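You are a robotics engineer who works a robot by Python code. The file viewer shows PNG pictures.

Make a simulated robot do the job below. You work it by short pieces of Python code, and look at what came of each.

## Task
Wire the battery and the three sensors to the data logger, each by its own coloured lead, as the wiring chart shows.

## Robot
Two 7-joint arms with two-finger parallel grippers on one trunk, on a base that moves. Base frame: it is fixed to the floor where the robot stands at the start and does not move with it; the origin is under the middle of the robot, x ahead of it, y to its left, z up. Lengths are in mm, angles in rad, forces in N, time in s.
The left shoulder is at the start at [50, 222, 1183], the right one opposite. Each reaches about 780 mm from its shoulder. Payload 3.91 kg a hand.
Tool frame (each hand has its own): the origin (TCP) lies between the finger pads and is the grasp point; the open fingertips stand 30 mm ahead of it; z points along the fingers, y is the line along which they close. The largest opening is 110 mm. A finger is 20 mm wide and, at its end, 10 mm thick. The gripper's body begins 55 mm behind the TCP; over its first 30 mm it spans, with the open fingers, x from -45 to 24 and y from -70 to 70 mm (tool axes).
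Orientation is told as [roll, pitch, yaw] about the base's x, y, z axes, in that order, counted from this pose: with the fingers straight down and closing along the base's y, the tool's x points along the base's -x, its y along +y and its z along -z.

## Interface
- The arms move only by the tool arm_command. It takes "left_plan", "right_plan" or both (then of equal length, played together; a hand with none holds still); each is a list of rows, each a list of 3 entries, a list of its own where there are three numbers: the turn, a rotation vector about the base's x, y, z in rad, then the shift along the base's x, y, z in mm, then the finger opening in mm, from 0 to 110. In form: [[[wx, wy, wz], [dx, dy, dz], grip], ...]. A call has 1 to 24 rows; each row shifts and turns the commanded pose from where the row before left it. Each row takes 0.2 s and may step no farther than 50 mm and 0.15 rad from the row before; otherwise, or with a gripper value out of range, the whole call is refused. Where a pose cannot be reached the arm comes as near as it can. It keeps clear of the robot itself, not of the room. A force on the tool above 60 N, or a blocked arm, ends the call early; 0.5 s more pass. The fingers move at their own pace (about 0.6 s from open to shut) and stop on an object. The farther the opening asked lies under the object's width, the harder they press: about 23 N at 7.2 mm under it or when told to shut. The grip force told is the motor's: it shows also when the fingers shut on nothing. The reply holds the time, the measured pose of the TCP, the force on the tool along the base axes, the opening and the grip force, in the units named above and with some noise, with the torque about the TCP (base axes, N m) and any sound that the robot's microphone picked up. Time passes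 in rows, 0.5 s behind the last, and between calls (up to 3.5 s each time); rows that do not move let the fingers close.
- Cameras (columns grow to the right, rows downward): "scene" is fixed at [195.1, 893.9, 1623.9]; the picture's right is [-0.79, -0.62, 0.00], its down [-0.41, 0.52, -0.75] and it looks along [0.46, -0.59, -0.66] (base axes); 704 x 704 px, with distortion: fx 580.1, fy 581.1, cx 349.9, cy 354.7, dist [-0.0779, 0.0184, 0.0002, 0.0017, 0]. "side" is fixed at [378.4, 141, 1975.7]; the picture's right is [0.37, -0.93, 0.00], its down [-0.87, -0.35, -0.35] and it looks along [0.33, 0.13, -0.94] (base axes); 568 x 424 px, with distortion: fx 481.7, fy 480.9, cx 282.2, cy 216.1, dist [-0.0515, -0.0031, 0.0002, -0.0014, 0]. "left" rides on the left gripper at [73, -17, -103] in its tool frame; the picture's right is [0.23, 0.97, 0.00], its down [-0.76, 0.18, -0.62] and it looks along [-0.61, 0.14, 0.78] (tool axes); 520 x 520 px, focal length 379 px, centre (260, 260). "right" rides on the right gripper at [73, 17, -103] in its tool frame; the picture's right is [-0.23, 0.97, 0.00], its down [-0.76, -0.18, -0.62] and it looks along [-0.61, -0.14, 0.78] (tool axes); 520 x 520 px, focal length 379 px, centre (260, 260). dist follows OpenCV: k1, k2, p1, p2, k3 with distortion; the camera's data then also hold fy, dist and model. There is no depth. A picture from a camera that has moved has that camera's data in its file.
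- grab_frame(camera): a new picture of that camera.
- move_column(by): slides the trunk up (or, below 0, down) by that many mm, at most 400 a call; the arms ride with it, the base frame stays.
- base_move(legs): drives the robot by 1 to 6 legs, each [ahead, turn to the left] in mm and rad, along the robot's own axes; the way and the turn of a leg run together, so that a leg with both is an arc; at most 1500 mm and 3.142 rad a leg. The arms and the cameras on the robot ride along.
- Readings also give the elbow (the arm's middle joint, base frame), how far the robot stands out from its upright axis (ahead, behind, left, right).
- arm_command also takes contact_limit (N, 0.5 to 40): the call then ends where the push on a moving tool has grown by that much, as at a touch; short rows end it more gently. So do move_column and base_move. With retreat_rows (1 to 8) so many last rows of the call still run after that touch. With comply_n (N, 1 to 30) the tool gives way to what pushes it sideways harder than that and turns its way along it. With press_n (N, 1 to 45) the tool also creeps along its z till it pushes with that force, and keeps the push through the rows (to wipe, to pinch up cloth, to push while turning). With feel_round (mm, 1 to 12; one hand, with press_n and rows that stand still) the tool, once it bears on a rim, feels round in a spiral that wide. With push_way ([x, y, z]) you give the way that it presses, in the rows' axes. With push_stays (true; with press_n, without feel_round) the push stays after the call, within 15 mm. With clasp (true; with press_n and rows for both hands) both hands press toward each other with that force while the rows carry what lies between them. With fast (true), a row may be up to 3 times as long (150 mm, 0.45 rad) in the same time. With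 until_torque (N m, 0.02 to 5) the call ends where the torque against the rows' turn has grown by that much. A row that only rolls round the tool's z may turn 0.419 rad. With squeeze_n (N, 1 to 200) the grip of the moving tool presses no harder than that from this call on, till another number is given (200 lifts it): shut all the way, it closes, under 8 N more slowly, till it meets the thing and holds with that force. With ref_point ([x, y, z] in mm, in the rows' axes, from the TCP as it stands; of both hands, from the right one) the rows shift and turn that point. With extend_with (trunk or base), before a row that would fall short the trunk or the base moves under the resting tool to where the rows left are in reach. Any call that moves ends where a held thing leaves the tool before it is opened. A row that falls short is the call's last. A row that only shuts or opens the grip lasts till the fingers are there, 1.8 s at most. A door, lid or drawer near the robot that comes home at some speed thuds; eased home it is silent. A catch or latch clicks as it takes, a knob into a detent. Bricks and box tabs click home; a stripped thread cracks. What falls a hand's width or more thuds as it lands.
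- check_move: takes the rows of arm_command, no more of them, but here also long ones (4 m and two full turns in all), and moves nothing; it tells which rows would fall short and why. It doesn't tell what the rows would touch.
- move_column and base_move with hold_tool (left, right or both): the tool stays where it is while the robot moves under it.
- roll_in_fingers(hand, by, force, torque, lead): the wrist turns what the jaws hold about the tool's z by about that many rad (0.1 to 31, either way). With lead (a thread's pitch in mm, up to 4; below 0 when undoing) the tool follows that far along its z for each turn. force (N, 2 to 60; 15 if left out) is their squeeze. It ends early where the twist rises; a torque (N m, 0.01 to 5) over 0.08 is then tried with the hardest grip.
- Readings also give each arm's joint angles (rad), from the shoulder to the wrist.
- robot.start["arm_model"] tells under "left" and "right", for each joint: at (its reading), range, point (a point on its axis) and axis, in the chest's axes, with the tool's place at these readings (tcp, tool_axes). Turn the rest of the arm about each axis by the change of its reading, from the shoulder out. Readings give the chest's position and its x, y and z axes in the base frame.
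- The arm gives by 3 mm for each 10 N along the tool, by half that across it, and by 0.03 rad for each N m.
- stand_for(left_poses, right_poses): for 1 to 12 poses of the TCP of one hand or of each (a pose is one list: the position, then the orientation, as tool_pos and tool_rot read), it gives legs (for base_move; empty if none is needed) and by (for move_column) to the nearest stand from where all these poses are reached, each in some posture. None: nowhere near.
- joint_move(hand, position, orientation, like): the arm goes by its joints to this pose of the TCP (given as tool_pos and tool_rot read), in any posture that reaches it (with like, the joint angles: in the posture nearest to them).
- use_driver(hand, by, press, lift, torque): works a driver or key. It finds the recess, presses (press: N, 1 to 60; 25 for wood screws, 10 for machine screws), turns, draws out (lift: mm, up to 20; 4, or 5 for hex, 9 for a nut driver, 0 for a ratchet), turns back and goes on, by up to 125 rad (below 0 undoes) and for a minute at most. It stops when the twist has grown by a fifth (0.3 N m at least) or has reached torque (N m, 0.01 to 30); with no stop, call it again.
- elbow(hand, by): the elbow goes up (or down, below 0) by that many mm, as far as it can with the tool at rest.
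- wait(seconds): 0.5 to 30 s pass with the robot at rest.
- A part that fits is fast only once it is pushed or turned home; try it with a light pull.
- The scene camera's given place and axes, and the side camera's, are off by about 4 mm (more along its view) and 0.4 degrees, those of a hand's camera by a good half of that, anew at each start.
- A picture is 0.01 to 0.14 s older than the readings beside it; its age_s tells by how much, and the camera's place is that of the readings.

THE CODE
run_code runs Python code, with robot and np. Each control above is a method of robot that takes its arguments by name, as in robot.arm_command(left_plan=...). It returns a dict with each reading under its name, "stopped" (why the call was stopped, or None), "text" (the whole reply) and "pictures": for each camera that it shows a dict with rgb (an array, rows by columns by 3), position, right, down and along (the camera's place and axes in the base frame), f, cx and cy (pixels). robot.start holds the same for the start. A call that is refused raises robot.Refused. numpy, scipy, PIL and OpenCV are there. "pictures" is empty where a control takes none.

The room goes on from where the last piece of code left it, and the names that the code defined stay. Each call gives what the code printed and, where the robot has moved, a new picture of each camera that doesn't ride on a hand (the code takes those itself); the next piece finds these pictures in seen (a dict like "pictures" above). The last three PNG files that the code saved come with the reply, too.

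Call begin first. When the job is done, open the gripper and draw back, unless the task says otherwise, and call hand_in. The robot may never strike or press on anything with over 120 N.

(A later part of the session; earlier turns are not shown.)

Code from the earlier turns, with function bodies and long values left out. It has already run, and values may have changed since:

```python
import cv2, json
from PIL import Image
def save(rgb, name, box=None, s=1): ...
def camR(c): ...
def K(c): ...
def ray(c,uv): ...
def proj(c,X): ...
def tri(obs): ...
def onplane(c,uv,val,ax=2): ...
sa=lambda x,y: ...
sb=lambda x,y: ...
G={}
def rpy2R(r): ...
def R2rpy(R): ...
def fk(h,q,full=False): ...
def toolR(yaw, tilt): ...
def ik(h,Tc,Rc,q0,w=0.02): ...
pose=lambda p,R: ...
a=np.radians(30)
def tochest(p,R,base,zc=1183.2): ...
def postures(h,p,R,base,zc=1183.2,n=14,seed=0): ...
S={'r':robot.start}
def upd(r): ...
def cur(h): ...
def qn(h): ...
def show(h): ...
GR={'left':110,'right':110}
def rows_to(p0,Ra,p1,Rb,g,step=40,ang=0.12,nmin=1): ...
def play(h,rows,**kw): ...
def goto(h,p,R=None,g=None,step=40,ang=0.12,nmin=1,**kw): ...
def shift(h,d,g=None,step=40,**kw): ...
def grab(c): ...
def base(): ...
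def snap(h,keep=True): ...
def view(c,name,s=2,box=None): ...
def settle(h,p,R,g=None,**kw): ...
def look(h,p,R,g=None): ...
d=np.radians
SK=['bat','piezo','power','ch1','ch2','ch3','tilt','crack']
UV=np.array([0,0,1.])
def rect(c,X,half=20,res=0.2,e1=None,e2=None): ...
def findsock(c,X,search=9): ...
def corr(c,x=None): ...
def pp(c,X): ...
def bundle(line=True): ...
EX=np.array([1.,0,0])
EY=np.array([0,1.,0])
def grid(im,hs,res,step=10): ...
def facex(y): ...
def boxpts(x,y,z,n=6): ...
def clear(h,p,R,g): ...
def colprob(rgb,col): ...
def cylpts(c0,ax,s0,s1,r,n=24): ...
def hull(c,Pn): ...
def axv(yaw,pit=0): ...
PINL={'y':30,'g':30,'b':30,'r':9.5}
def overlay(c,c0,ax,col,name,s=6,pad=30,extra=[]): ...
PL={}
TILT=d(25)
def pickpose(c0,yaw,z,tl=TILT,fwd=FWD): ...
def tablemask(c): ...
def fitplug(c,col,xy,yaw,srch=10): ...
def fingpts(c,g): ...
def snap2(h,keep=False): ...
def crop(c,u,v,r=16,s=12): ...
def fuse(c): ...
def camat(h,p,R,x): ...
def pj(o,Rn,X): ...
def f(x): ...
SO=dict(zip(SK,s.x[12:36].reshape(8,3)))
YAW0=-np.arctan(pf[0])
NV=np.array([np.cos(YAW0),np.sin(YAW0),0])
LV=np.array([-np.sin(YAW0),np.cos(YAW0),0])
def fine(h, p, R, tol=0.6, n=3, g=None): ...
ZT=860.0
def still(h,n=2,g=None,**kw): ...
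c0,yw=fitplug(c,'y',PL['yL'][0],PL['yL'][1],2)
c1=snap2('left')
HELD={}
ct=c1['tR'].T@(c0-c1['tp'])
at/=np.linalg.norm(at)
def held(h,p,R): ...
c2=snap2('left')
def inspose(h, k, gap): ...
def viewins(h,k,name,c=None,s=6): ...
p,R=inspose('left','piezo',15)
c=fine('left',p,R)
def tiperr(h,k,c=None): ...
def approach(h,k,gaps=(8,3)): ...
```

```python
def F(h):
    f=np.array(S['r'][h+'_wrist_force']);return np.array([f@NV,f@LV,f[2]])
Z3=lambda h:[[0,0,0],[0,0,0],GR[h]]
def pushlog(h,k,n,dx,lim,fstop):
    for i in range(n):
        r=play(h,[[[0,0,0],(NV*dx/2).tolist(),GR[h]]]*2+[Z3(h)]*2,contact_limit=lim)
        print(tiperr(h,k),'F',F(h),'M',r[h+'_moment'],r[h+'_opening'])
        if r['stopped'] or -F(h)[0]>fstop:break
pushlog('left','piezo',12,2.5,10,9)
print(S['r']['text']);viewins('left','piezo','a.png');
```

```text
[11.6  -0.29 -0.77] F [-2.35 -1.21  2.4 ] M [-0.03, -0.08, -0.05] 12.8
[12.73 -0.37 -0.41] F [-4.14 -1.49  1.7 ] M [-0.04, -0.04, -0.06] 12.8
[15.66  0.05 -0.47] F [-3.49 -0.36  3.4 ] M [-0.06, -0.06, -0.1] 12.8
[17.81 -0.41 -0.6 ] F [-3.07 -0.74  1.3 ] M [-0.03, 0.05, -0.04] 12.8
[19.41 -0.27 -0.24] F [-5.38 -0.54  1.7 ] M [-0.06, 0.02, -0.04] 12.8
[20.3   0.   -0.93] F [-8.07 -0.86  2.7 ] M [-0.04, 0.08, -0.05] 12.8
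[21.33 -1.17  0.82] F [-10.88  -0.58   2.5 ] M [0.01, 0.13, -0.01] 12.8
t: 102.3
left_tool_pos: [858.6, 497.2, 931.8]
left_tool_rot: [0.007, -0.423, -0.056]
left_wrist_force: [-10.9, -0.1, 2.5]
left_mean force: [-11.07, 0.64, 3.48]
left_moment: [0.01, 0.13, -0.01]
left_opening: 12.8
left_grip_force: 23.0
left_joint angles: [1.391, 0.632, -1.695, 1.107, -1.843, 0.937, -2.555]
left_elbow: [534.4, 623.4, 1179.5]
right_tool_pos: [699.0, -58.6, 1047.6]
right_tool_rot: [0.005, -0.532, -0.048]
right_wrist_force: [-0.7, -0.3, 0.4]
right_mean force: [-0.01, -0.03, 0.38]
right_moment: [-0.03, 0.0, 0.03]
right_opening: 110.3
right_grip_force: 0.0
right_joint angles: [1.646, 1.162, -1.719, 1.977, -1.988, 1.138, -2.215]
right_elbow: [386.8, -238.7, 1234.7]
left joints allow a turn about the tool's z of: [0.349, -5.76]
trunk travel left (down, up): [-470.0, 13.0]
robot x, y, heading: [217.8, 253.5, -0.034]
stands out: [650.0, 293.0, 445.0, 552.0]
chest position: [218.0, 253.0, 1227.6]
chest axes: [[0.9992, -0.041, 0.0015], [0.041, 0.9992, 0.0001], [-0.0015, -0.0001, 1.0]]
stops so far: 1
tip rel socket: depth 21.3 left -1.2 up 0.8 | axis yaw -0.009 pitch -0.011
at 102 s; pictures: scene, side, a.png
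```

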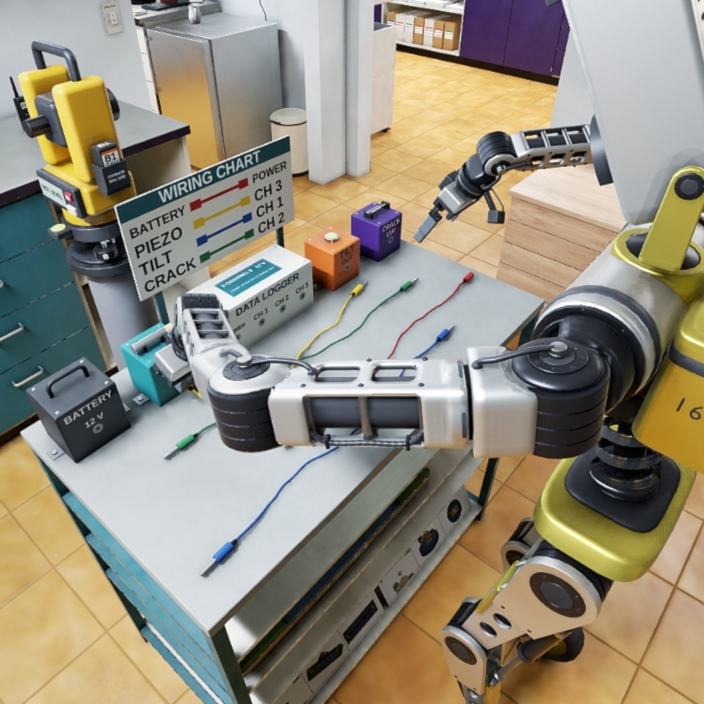

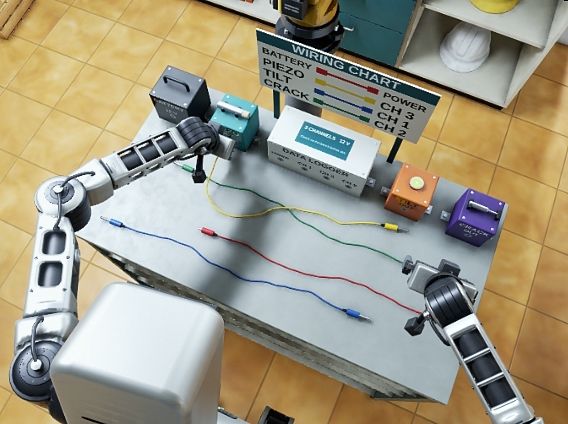

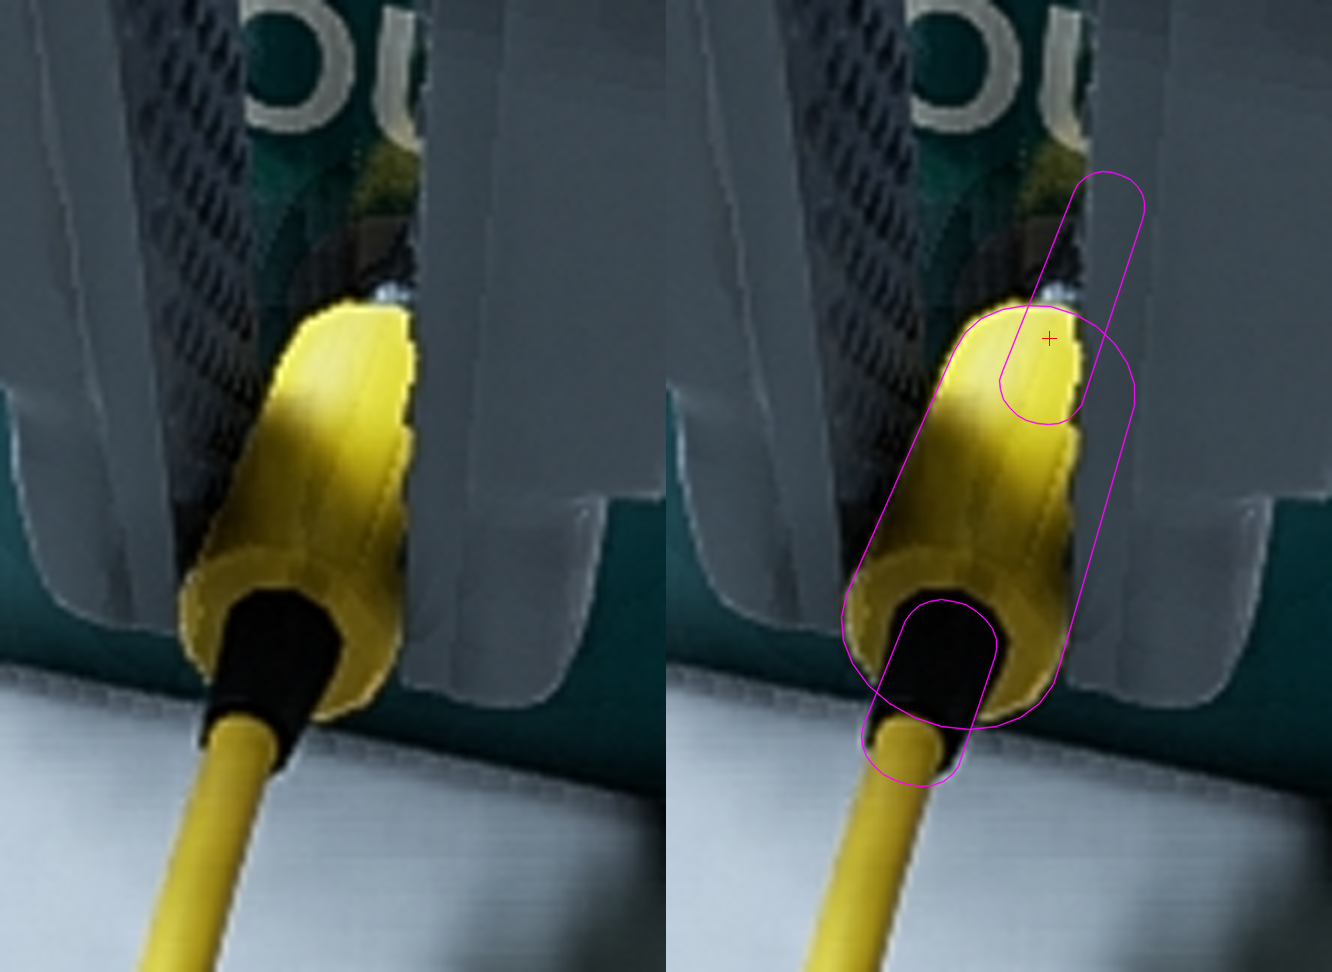

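```python
shift('left',[0,0,0.7])
pushlog('left','piezo',8,2.5,12,20)
viewins('left','piezo','a.png');print(S['r']['text'][-300:])
```

```text
[25.97  1.29 -0.73] F [-8.39 -0.47  2.  ] M [-0.03, 0.08, -0.03] 12.8
[26.29  0.44 -0.53] F [-9.48 -0.62  2.4 ] M [0.0, 0.12, -0.02] 12.8
[29.53  0.2  -0.4 ] F [-9.56 -1.03  0.8 ] M [0.0, 0.18, -0.08] 12.8
  >> heard: snap
[30.98 -0.25 -1.13] F [-10.03   0.46   2.3 ] M [-0.03, 0.13, 0.01] 12.8
[31.08 -0.46 -1.22] F [-15.73   0.4    2.4 ] M [-0.06, 0.26, -0.01] 12.8
[31.75  0.24 -1.09] F [-19.29  -0.56   4.8 ] M [-0.03, 0.33, 0.03] 12.8
[32.4   0.48 -2.68] F [-24.39  -0.78   4.2 ] M [-0.01, 0.53, 0.01] 12.8
tip rel socket: depth 32.4 left 0.5 up -2.7 | axis yaw -0.003 pitch -0.036
ool's z of: [0.349, -5.76]
trunk travel left (down, up): [-470.0, 13.0]
robot x, y, heading: [217.8, 253.5, -0.036]
stands out: [661.0, 293.0, 427.0, 553.0]
chest position: [214.8, 254.2, 1227.3]
chest axes: [[0.9992, -0.041, 0.0029], [0.041, 0.9992, 0.0002], [-0.0029, -0.0001, 1.0]]
stops so far: 1
at 110 s; pictures: scene, side, a.png
```

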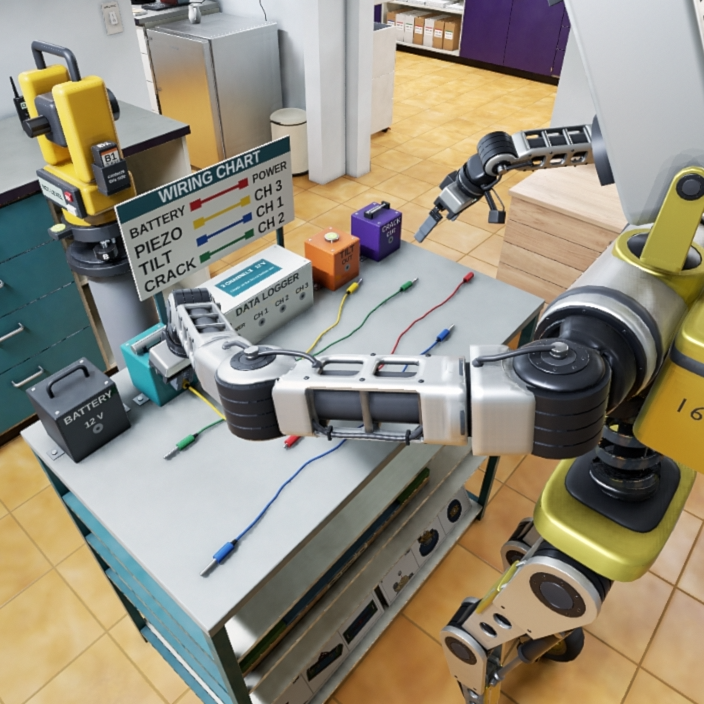

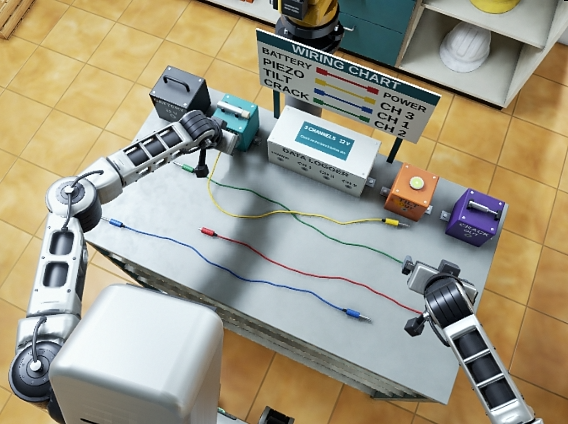

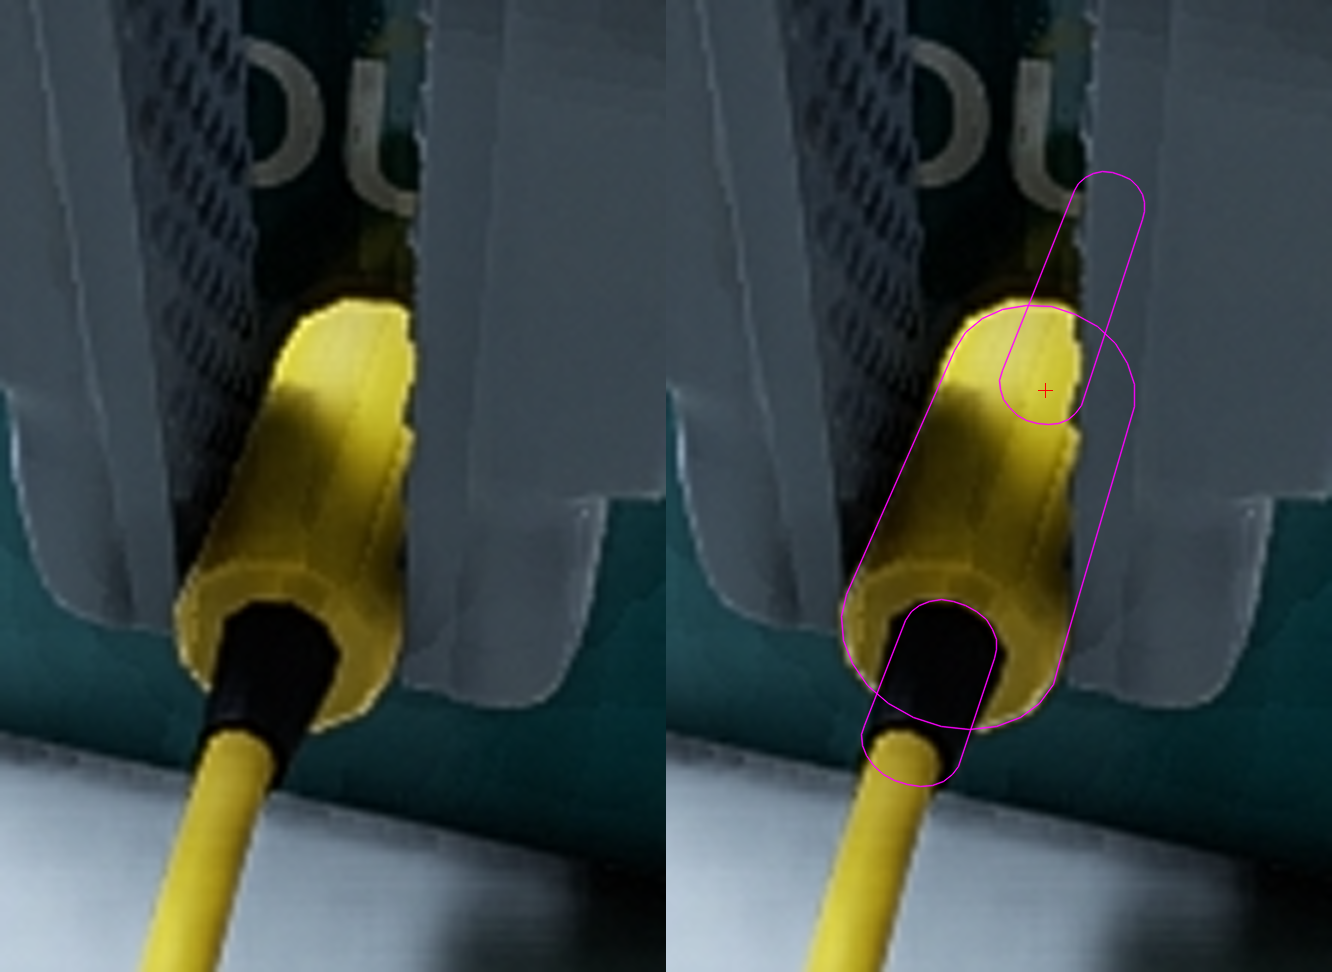

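```python
def unload(h,k):
    for i in range(6):
        f=F(h)
        if -f[0]<4:break
        dx=min(5,(-f[0]-2)*0.35)
        play(h,[[[0,0,0],(-NV*dx/2).tolist(),GR[h]]]*2+[Z3(h)]*2);print('unload',tiperr(h,k),F(h))
def release(h,g=30):
    still(h,1,g=g);still(h,2)
    shift(h,-NV*12+[0,0,22],step=8);shift(h,-NV*30+[0,0,25],step=15)
unload('left','piezo');release('left');show('left');c=snap2('left')
overlay(c,SO['piezo']-NV*15,NV,'y','a.png',s=5);view(c,'b.png')
```

```text
unload [32.09 -0.18 -2.67] [-11.97  -0.83   2.  ]
unload [31.8   0.12 -2.12] [-3.39 -0.35 -0.3 ]
left t 115.1 pos [830.0, 498.3, 977.5] rot [0.001, -0.433, -0.048] F [-0.1, 0.4, 0.7] M [0.01, 0.0, 0.02] open 29.7 gf 0.1 
   q [1.511, 0.766, -1.731, 1.367, -1.854, 1.021, -2.438] el [512.1, 653.9, 1209.4]
at 115 s; pictures: scene, side, a.png, b.png
```

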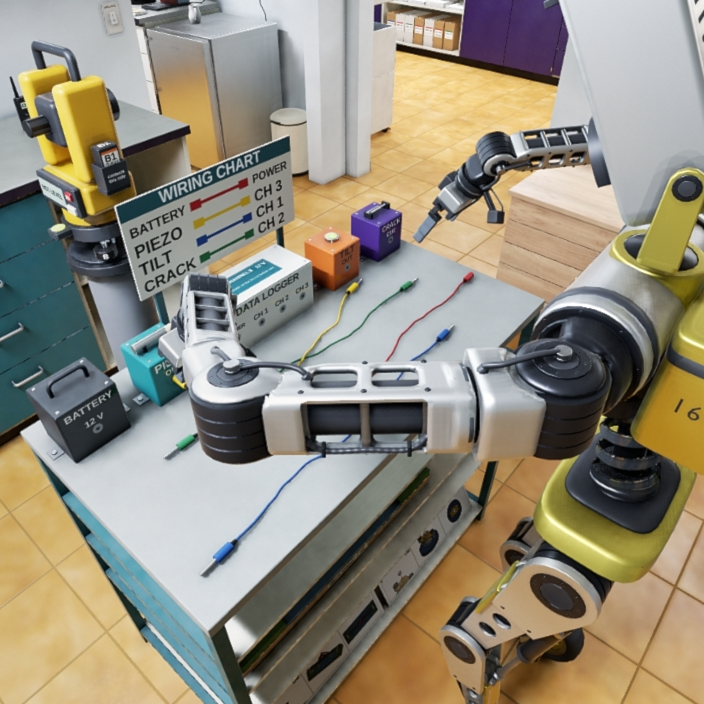

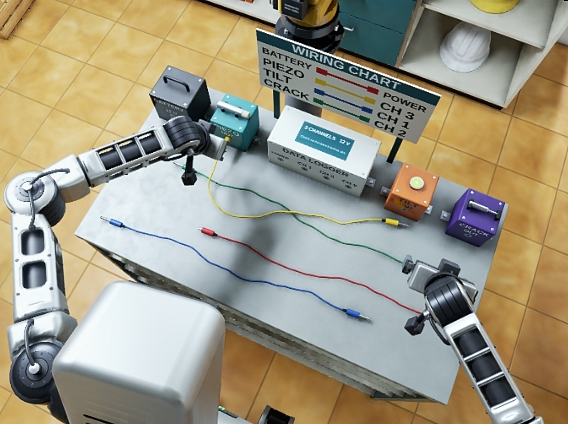

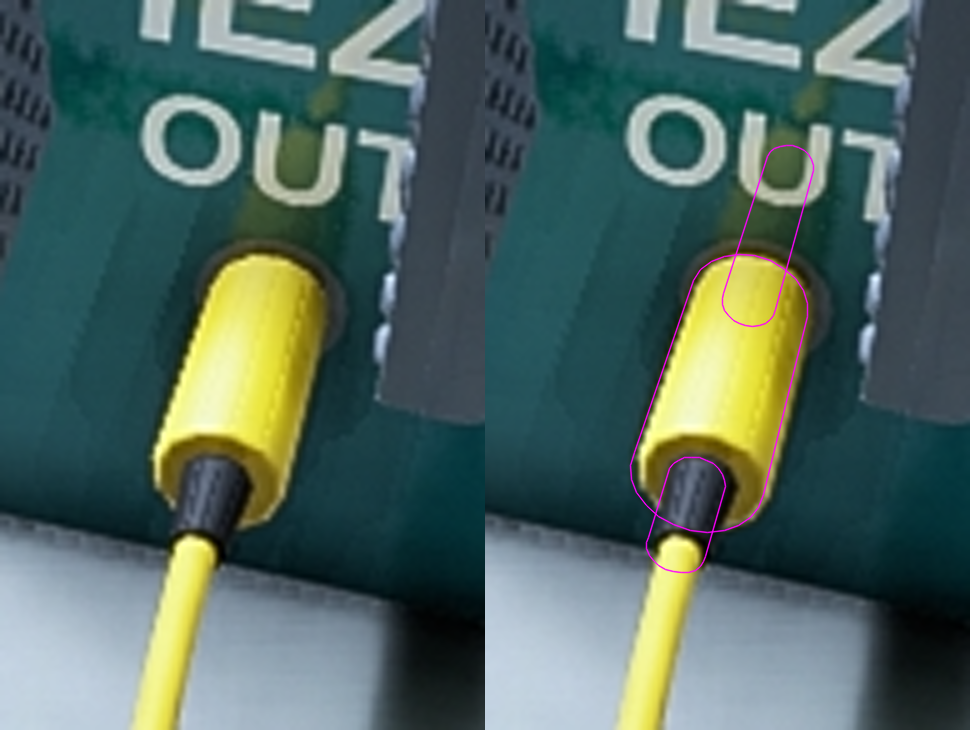

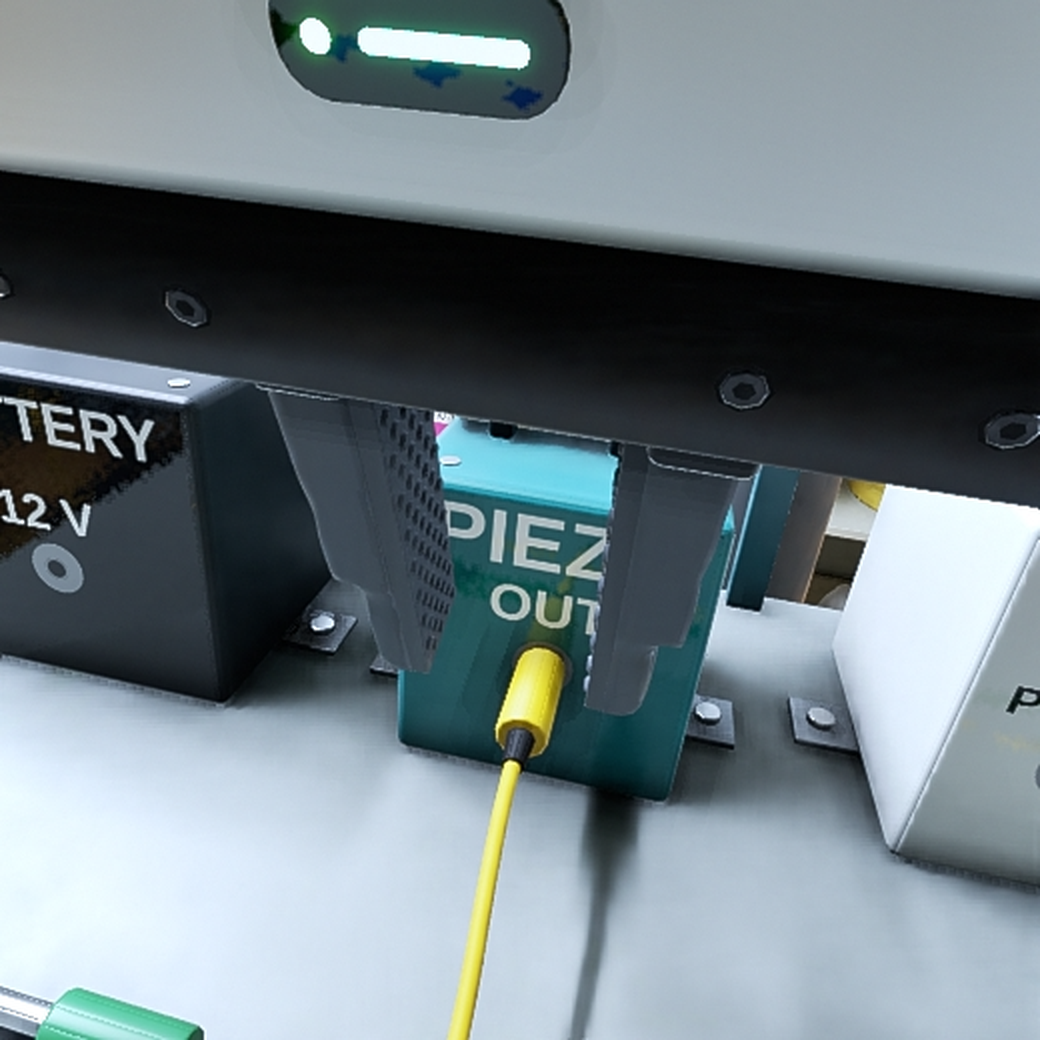

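```python
def topview(name,cam='side',res=0.8):
    c=dict(grab(cam));c['position']=np.array(c['position'])+SIDEOFF[cam]
    hs=(520,250);X=np.array([740,270,863.]);im,U,V=rect(c,X,hs,res,-EY,-EX);im=im.copy()
    for y in range(-200,800,100):
        x=int((X[1]-y+hs[0])/res);cv2.line(im,(x,0),(x,im.shape[0]),(255,0,255),1);cv2.putText(im,str(y),(x+2,im.shape[0]-5),0,.45,(0,0,0),1)
    for xx in range(500,1000,100):
        y=int((X[0]-xx+hs[1])/res);cv2.line(im,(0,y),(im.shape[1],y),(255,0,255),1);cv2.putText(im,str(xx),(2,y-3),0,.45,(0,0,0),1)
    Image.fromarray(im).save(name);return c
dG=np.mean([SO[k]-G[k] for k in SK],0);print(dG);SIDEOFF={'side':dG,'scene':dG}
goto('left',[640,700,1060],toolR(0.3,a))
c=look('right',[790,60,990],toolR(YAW0,d(15)),40);c=snap2('right')
PL['yR']=fitplug(c,'y',(843,42),-1.5,15);print(PL['yR']);view(c,'b.png')
goto('right',[640,-200,1080],toolR(-0.3,a))
topview('a.png');
```

```text
[-5.04 -1.2  -3.37]
(array([848.64,  42.04, 867.  ]), np.float64(-1.4366052514258518))
at 121 s; pictures: scene, side, b.png, a.png
```

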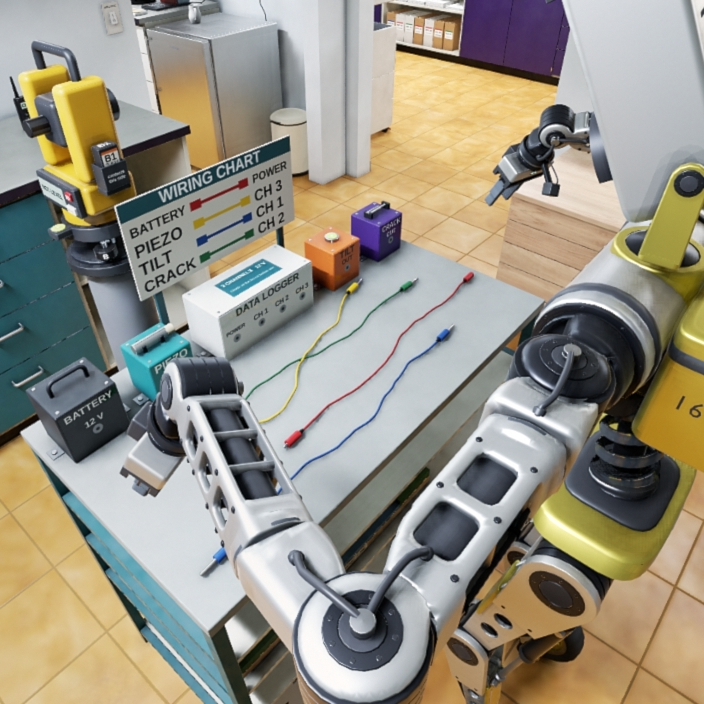

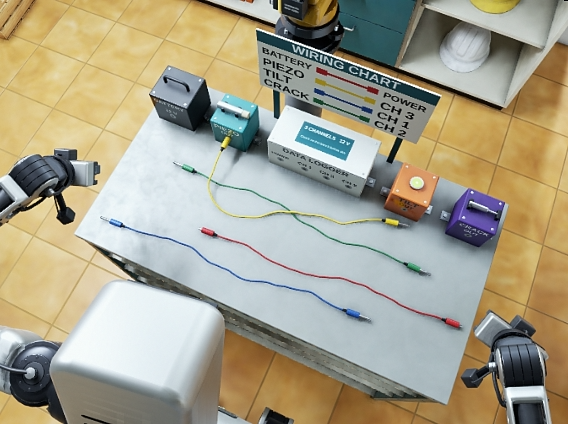

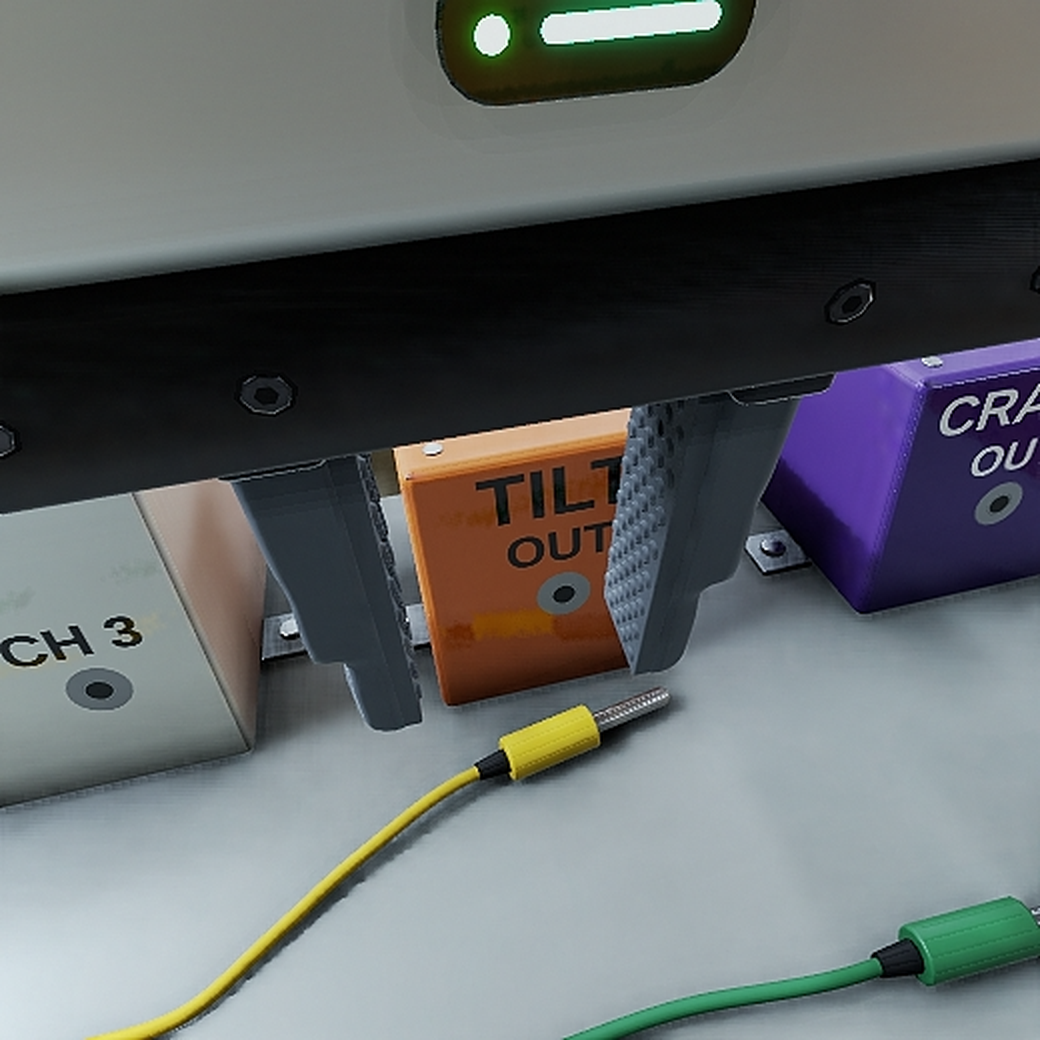

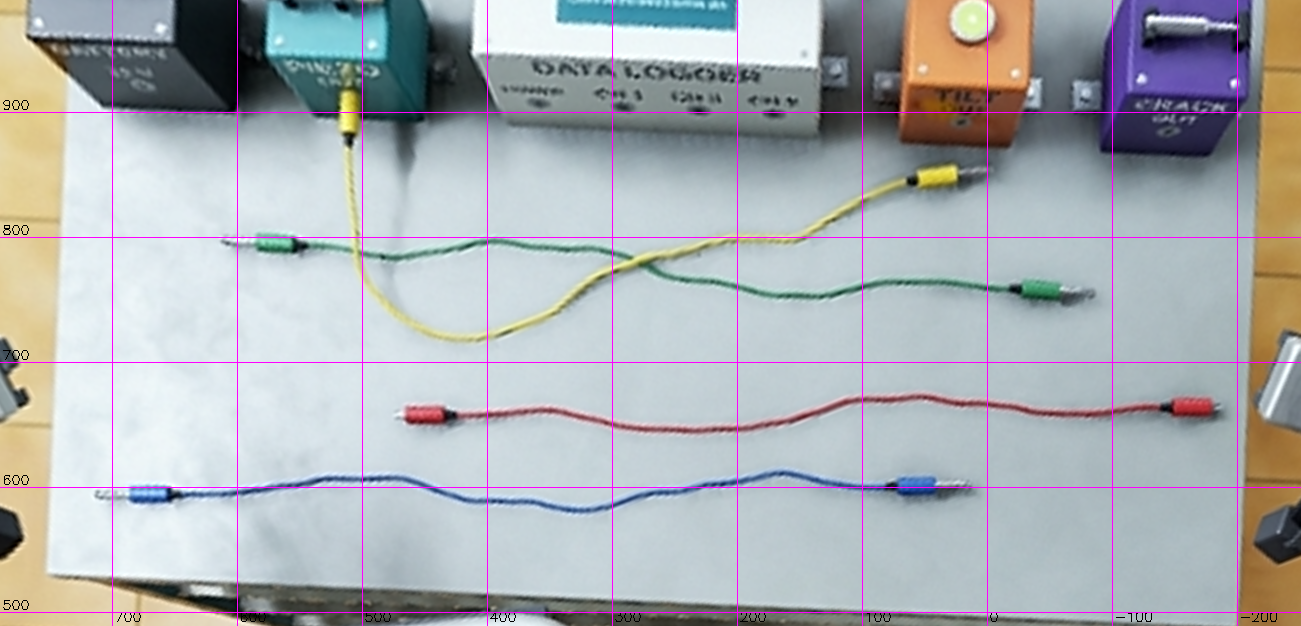

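```python
def cablepts(c,col,z=862.2):
    m=(colprob(c['rgb'],col)*tablemask(c))>0.7;v,u=np.nonzero(m)
    D=np.stack([(u-c['cx'])/c['f'],(v-c['cy'])/c['f'],np.ones_like(u)],-1)@camR(c)
    return c['position']+D*((z-c['position'][2])/D[:,2])[:,None]
X=cablepts(c,'y')
for y in range(70,175,10):
    m=abs(X[:,1]-y)<1.5
    if m.any():print(y,np.median(X[m,0]).round(1),m.sum())
def ztouch(tl): return ZT+30.2*np.cos(tl)+9.8*abs(np.sin(tl))
Bs,zc=base()
for y in (100,115,130,145):
    x=np.median(X[abs(X[:,1]-y)<1.5,0])
    for yw in (-1.05,-0.8):
        for tl in (15,25,35):
            tl=d(tl);p,R=pickpose(np.array([x,y,0]),yw,ztouch(tl)+.5,tl,30*np.sin(tl)-10*np.cos(tl)+3)
            q,e=ik('right',*tochest(p,R,Bs,zc),qn('right'),w=1)
            print(y,yw,round(np.degrees(tl)),clear('right',p,R,22),round(e,1),q)
```

```text
70 847.6 35
80 844.3 37
90 839.7 38
100 834.3 43
110 829.0 49
120 822.4 56
130 816.3 57
140 809.6 63
150 803.7 61
160 801.1 61
170 802.0 30
100 -1.05 15 {'fing': (27.9, 0.6), 'body': (-8.5, 79.1), 'cam': (50.0, 86.8)} 0.1 [ 1.31 -0.04 -1.63  0.41 -1.9   1.29 -1.6 ]
100 -1.05 25 {'fing': (29.0, 0.6), 'body': (-8.1, 71.7), 'cam': (58.4, 66.2)} 0.0 [ 1.3  -0.03 -1.71  0.54 -2.06  1.32 -1.41]
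100 -1.05 35 {'fing': (29.0, 0.5), 'body': (-6.6, 62.1), 'cam': (65.5, 43.5)} 0.0 [ 1.28 -0.07 -1.77  0.57 -2.21  1.36 -1.28]
100 -0.8 15 {'fing': (29.5, 0.6), 'body': (-5.6, 79.1), 'cam': (70.3, 86.8)} 0.0 [ 1.31  0.07 -1.65  0.61 -1.91  1.25 -1.75]
100 -0.8 25 {'fing': (29.6, 0.6), 'body': (-5.8, 71.7), 'cam': (81.8, 66.2)} 0.0 [ 1.31  0.11 -1.7   0.79 -2.11  1.26 -1.53]
100 -0.8 35 {'fing': (30.8, 0.5), 'body': (0.4, 62.1), 'cam': (91.4, 43.5)} 0.0 [ 1.28  0.1  -1.74  0.89 -2.31  1.31 -1.36]
115 -1.05 15 {'fing': (29.0, 0.6), 'body': (-7.2, 79.1), 'cam': (59.3, 86.8)} 0.0 [ 1.31 -0.01 -1.64  0.51 -1.91  1.31 -1.52]
115 -1.05 25 {'fing': (29.6, 0.6), 'body': (-5.6, 71.7), 'cam': (67.7, 66.2)} 0.0 [ 1.3  -0.03 -1.71  0.61 -2.07  1.35 -1.36]
115 -1.05 35 {'fing': (31.5, 0.5), 'body': (-2.8, 62.1), 'cam': (74.8, 43.5)} 0.0 [ 1.28 -0.08 -1.77  0.62 -2.21  1.39 -1.24]
115 -0.8 15 {'fing': (28.7, 0.6), 'body': (-8.4, 79.1), 'cam': (79.6, 86.8)} 0.0 [ 1.31  0.08 -1.65  0.68 -1.93  1.27 -1.68]
115 -0.8 25 {'fing': (31.9, 0.6), 'body': (-3.2, 71.7), 'cam': (91.1, 66.2)} 0.0 [ 1.31  0.1  -1.7   0.83 -2.12  1.29 -1.48]
115 -0.8 35 {'fing': (32.3, 0.5), 'body': (9.6, 62.1), 'cam': (100.7, 43.5)} 0.0 [ 1.28  0.08 -1.74  0.92 -2.32  1.34 -1.33]
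130 -1.05 15 {'fing': (34.6, 0.6), 'body': (-6.1, 79.1), 'cam': (69.3, 86.8)} 0.0 [ 1.31 -0.   -1.65  0.6  -1.93  1.34 -1.45]
130 -1.05 25 {'fing': (37.3, 0.6), 'body': (-2.1, 71.7), 'cam': (77.8, 66.2)} 0.0 [ 1.3  -0.03 -1.71  0.66 -2.08  1.38 -1.3 ]
130 -1.05 35 {'fing': (37.9, 0.5), 'body': (7.3, 62.1), 'cam': (84.9, 43.5)} 0.0 [ 1.28 -0.09 -1.77  0.66 -2.22  1.43 -1.2 ]
130 -0.8 15 {'fing': (36.1, 0.6), 'body': (-5.7, 79.1), 'cam': (89.7, 86.8)} 0.0 [ 1.31  0.08 -1.66  0.74 -1.94  1.29 -1.62]
130 -0.8 25 {'fing': (36.9, 0.6), 'body': (6.9, 71.7), 'cam': (101.2, 66.2)} 0.0 [ 1.3   0.09 -1.7   0.88 -2.13  1.32 -1.43]
130 -0.8 35 {'fing': (38.1, 0.5), 'body': (19.7, 62.1), 'cam': (110.8, 43.5)} 0.0 [ 1.28  0.07 -1.74  0.95 -2.33  1.37 -1.29]
145 -1.05 15 {'fing': (45.3, 0.6), 'body': (-0.7, 79.1), 'cam': (80.0, 86.8)} 0.0 [ 1.31  0.   -1.65  0.67 -1.94  1.36 -1.38]
145 -1.05 25 {'fing': (46.8, 0.6), 'body': (8.5, 71.7), 'cam': (88.4, 66.2)} 0.0 [ 1.3  -0.04 -1.71  0.71 -2.09  1.4  -1.25]
145 -1.05 35 {'fing': (47.8, 0.5), 'body': (17.9, 62.1), 'cam': (95.5, 43.5)} 0.0 [ 1.28 -0.1  -1.76  0.7  -2.23  1.46 -1.16]
145 -0.8 15 {'fing': (46.5, 0.6), 'body': (5.0, 79.1), 'cam': (100.3, 86.8)} 0.0 [ 1.31  0.08 -1.66  0.8  -1.95  1.31 -1.56]
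145 -0.8 25 {'fing': (47.4, 0.6), 'body': (17.5, 71.7), 'cam': (111.8, 66.2)} 0.0 [ 1.3   0.07 -1.7   0.92 -2.15  1.34 -1.39]
145 -0.8 35 {'fing': (48.7, 0.5), 'body': (30.4, 62.1), 'cam': (121.4, 43.5)} 0.0 [ 1.27  0.05 -1.74  0.97 -2.33  1.4  -1.26]
at 121 s; pictures: none, as the robot has not moved
```

```python
tl=d(35);yw=-0.88;cp=np.array([811,138,0.])
p,R=pickpose(cp,yw,ztouch(tl)+.4,tl,30*np.sin(tl)-10*np.cos(tl)+2);print(p,clear('right',p,R,24),clear('right',p+[0,0,40],R,24))
goto('right',p+[-50,-30,110],R,24);goto('right',p+[-10,0,40],R,step=20)
goto('right',p+[0,0,8],R,step=10,contact_limit=6);c=fine('right',p+[0,0,8],R,tol=1.2,n=2)
r=shift('right',[0,0,-11],step=1.0,contact_limit=3);show('right');c=snap2('right');view(c,'a.png');print(c['tp'])
```

```text
[803.98 146.49 890.76] {'fing': (41.8, 0.4), 'body': (20.4, 62.0), 'cam': (107.7, 43.4)} {'fing': (41.8, 40.4), 'body': (32.0, 102.0), 'cam': (107.7, 83.4)}
STOPPED: stopped in row 11 (right hand): the force on the tool changed by as much as was asked; the commanded pose now lies on the row's line, as far along as the tool got
right t 130.7 pos [803.6, 147.1, 890.7] rot [-0.001, -0.613, -0.878] F [0.1, 0.5, 0.5] M [0.0, -0.01, 0.01] open 23.5 gf 0.0 
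   q [1.3, 0.003, -1.805, 0.876, -2.248, 1.386, -1.222] el [546.8, 37.5, 1148.3]
[804.19 146.89 890.68]
at 131 s; pictures: scene, side, a.png
```

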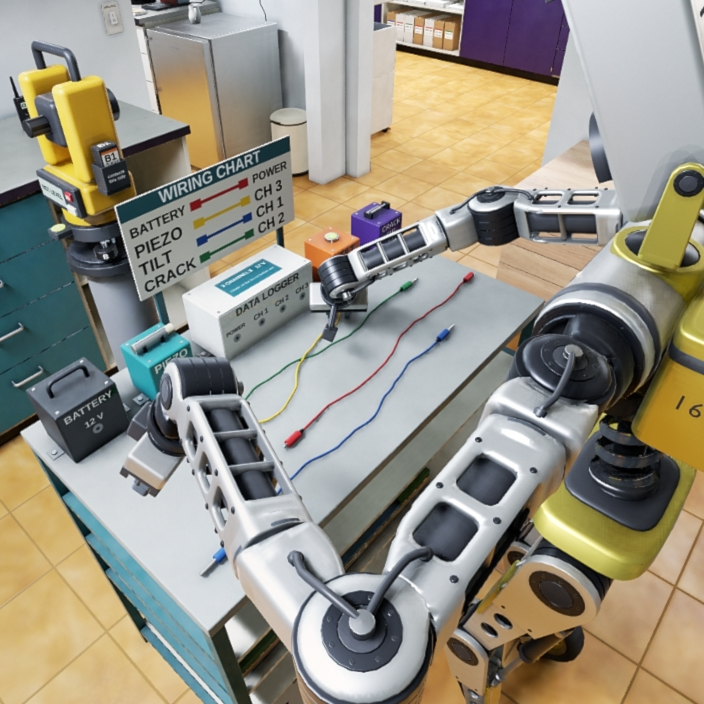

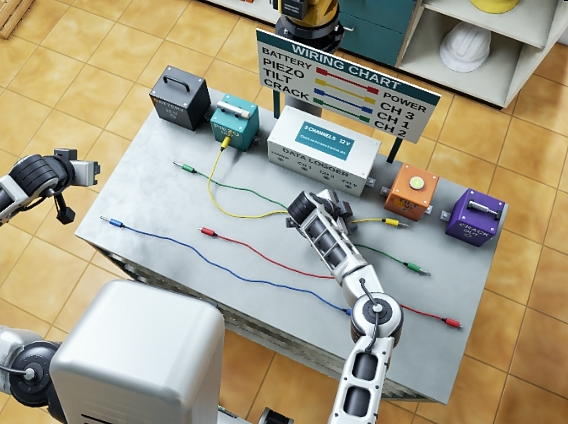

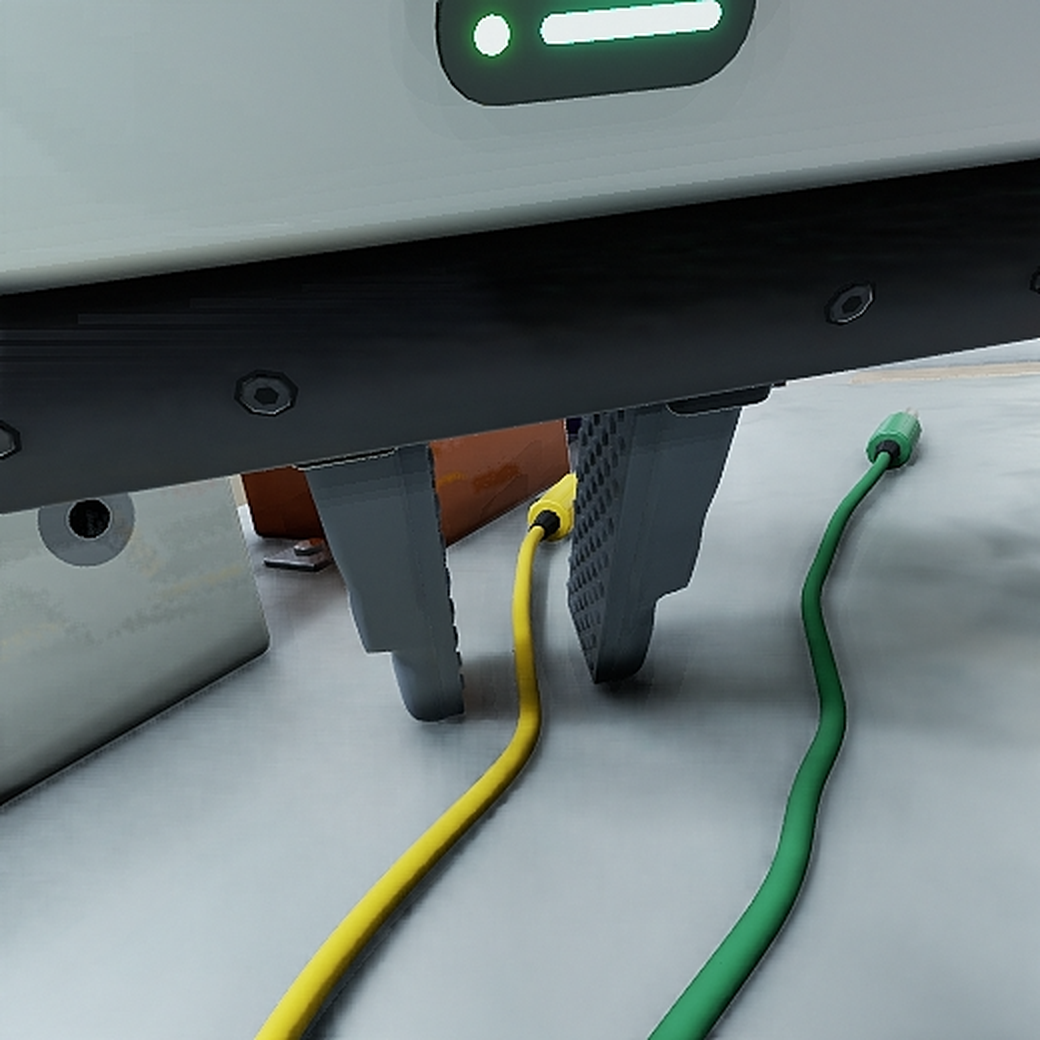

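```python
still('right',1,g=0);still('right',2);show('right')
shift('right',[0,0,12],step=4);c=snap2('right');view(c,'a.png',1.3)
shift('right',[-68,35,0],step=8);still('right',2);show('right');c=snap2('right');view(c,'b.png',1.3)
```

```text
right t 131.7 pos [803.6, 147.0, 890.7] rot [0.0, -0.61, -0.879] F [-0.3, 0.2, -0.7] M [-0.01, 0.01, 0.0] open 2.7 gf 23.2 
   q [1.3, 0.003, -1.805, 0.876, -2.248, 1.386, -1.222] el [546.8, 37.5, 1148.3]
right t 135.5 pos [735.2, 183.0, 901.7] rot [-0.001, -0.611, -0.877] F [-0.1, -0.8, -0.4] M [0.02, 0.02, 0.0] open 2.7 gf 22.6 
   q [1.323, 0.058, -1.82, 1.239, -2.255, 1.573, -0.979] el [547.1, 21.0, 1154.6]
at 136 s; pictures: scene, side, a.png, b.png
```

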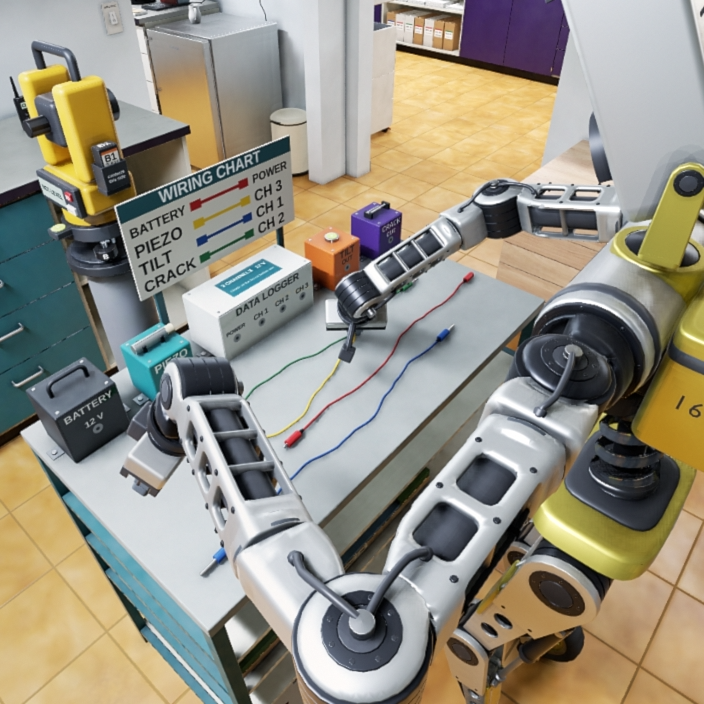

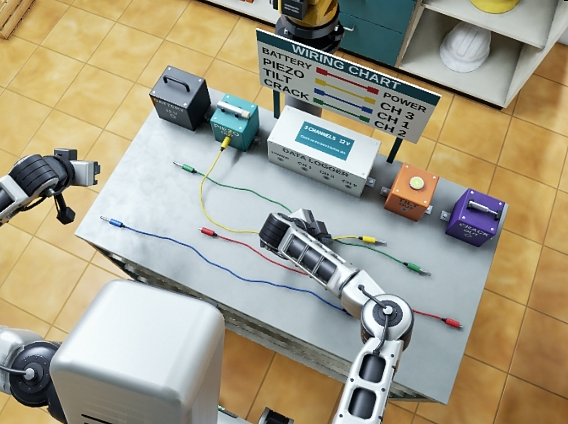

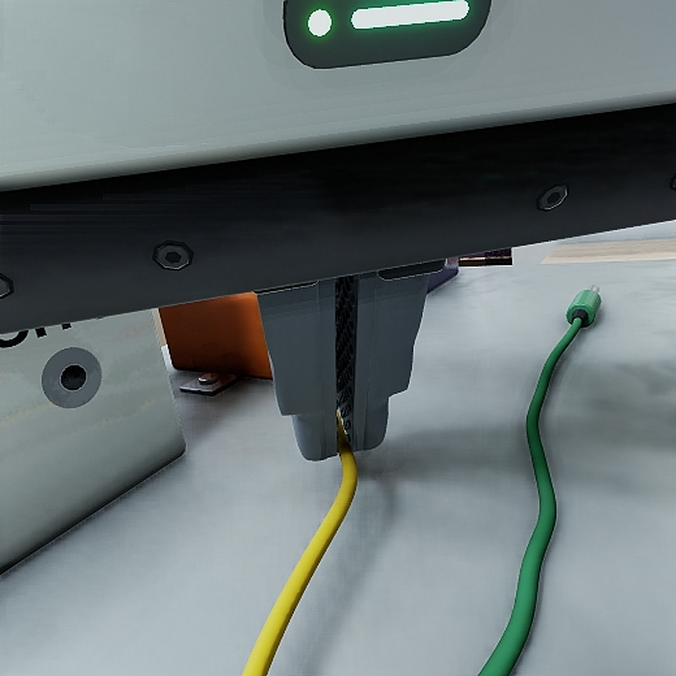

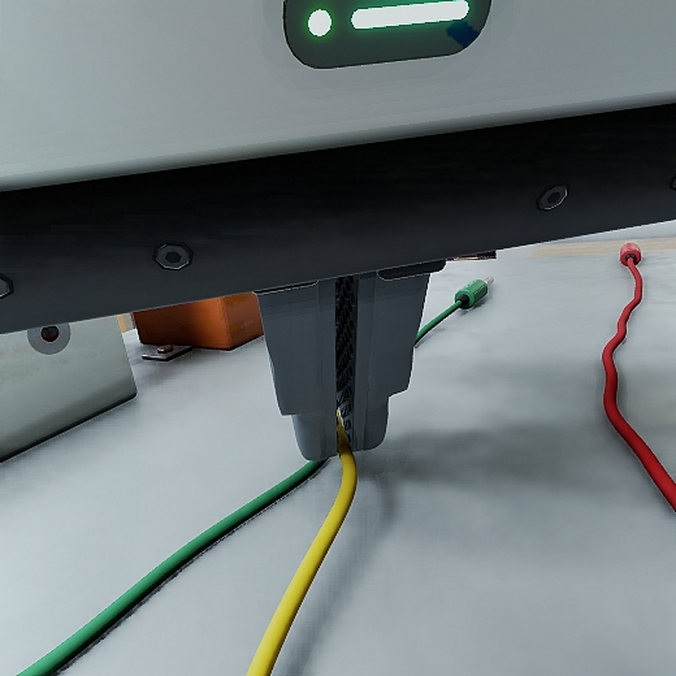

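```python
shift('right',[0,0,-6],step=3);still('right',1,g=24);still('right',2)
shift('right',[0,0,60],step=15)
c=look('right',[765,110,960],toolR(-1.2,TILT),34);c=snap2('right')
PL['yR']=fitplug(c,'y',(790,72),-1.35,18);print(PL['yR']);view(c,'b.png');overlay(c,PL['yR'][0],axv(PL['yR'][1]),'y','a.png',s=4)
X=cablepts(c,'g');print([(y,np.median(X[abs(X[:,1]-y)<1.5,0]).round(1)) for y in range(40,120,20) if (abs(X[:,1]-y)<1.5).any()])
p,R=pickpose(*PL['yR'],892.3);print(clear('right',p,R,30),ik('right',*tochest(p,R,*base()),qn('right'),w=1))
```

```text
(array([787.1 ,  80.55, 867.  ]), np.float64(-1.3877562015173996))
[(40, np.float64(768.0)), (60, np.float64(767.9)), (80, np.float64(768.2)), (100, np.float64(765.1))]
{'fing': (61.3, 0.9), 'body': (24.7, 72.0), 'cam': (73.2, 66.5)} (array([ 1.29,  0.09, -1.67,  0.8 , -2.06,  1.52, -0.99]), np.float64(0.006158400114089394))
at 141 s; pictures: scene, side, b.png, a.png
```

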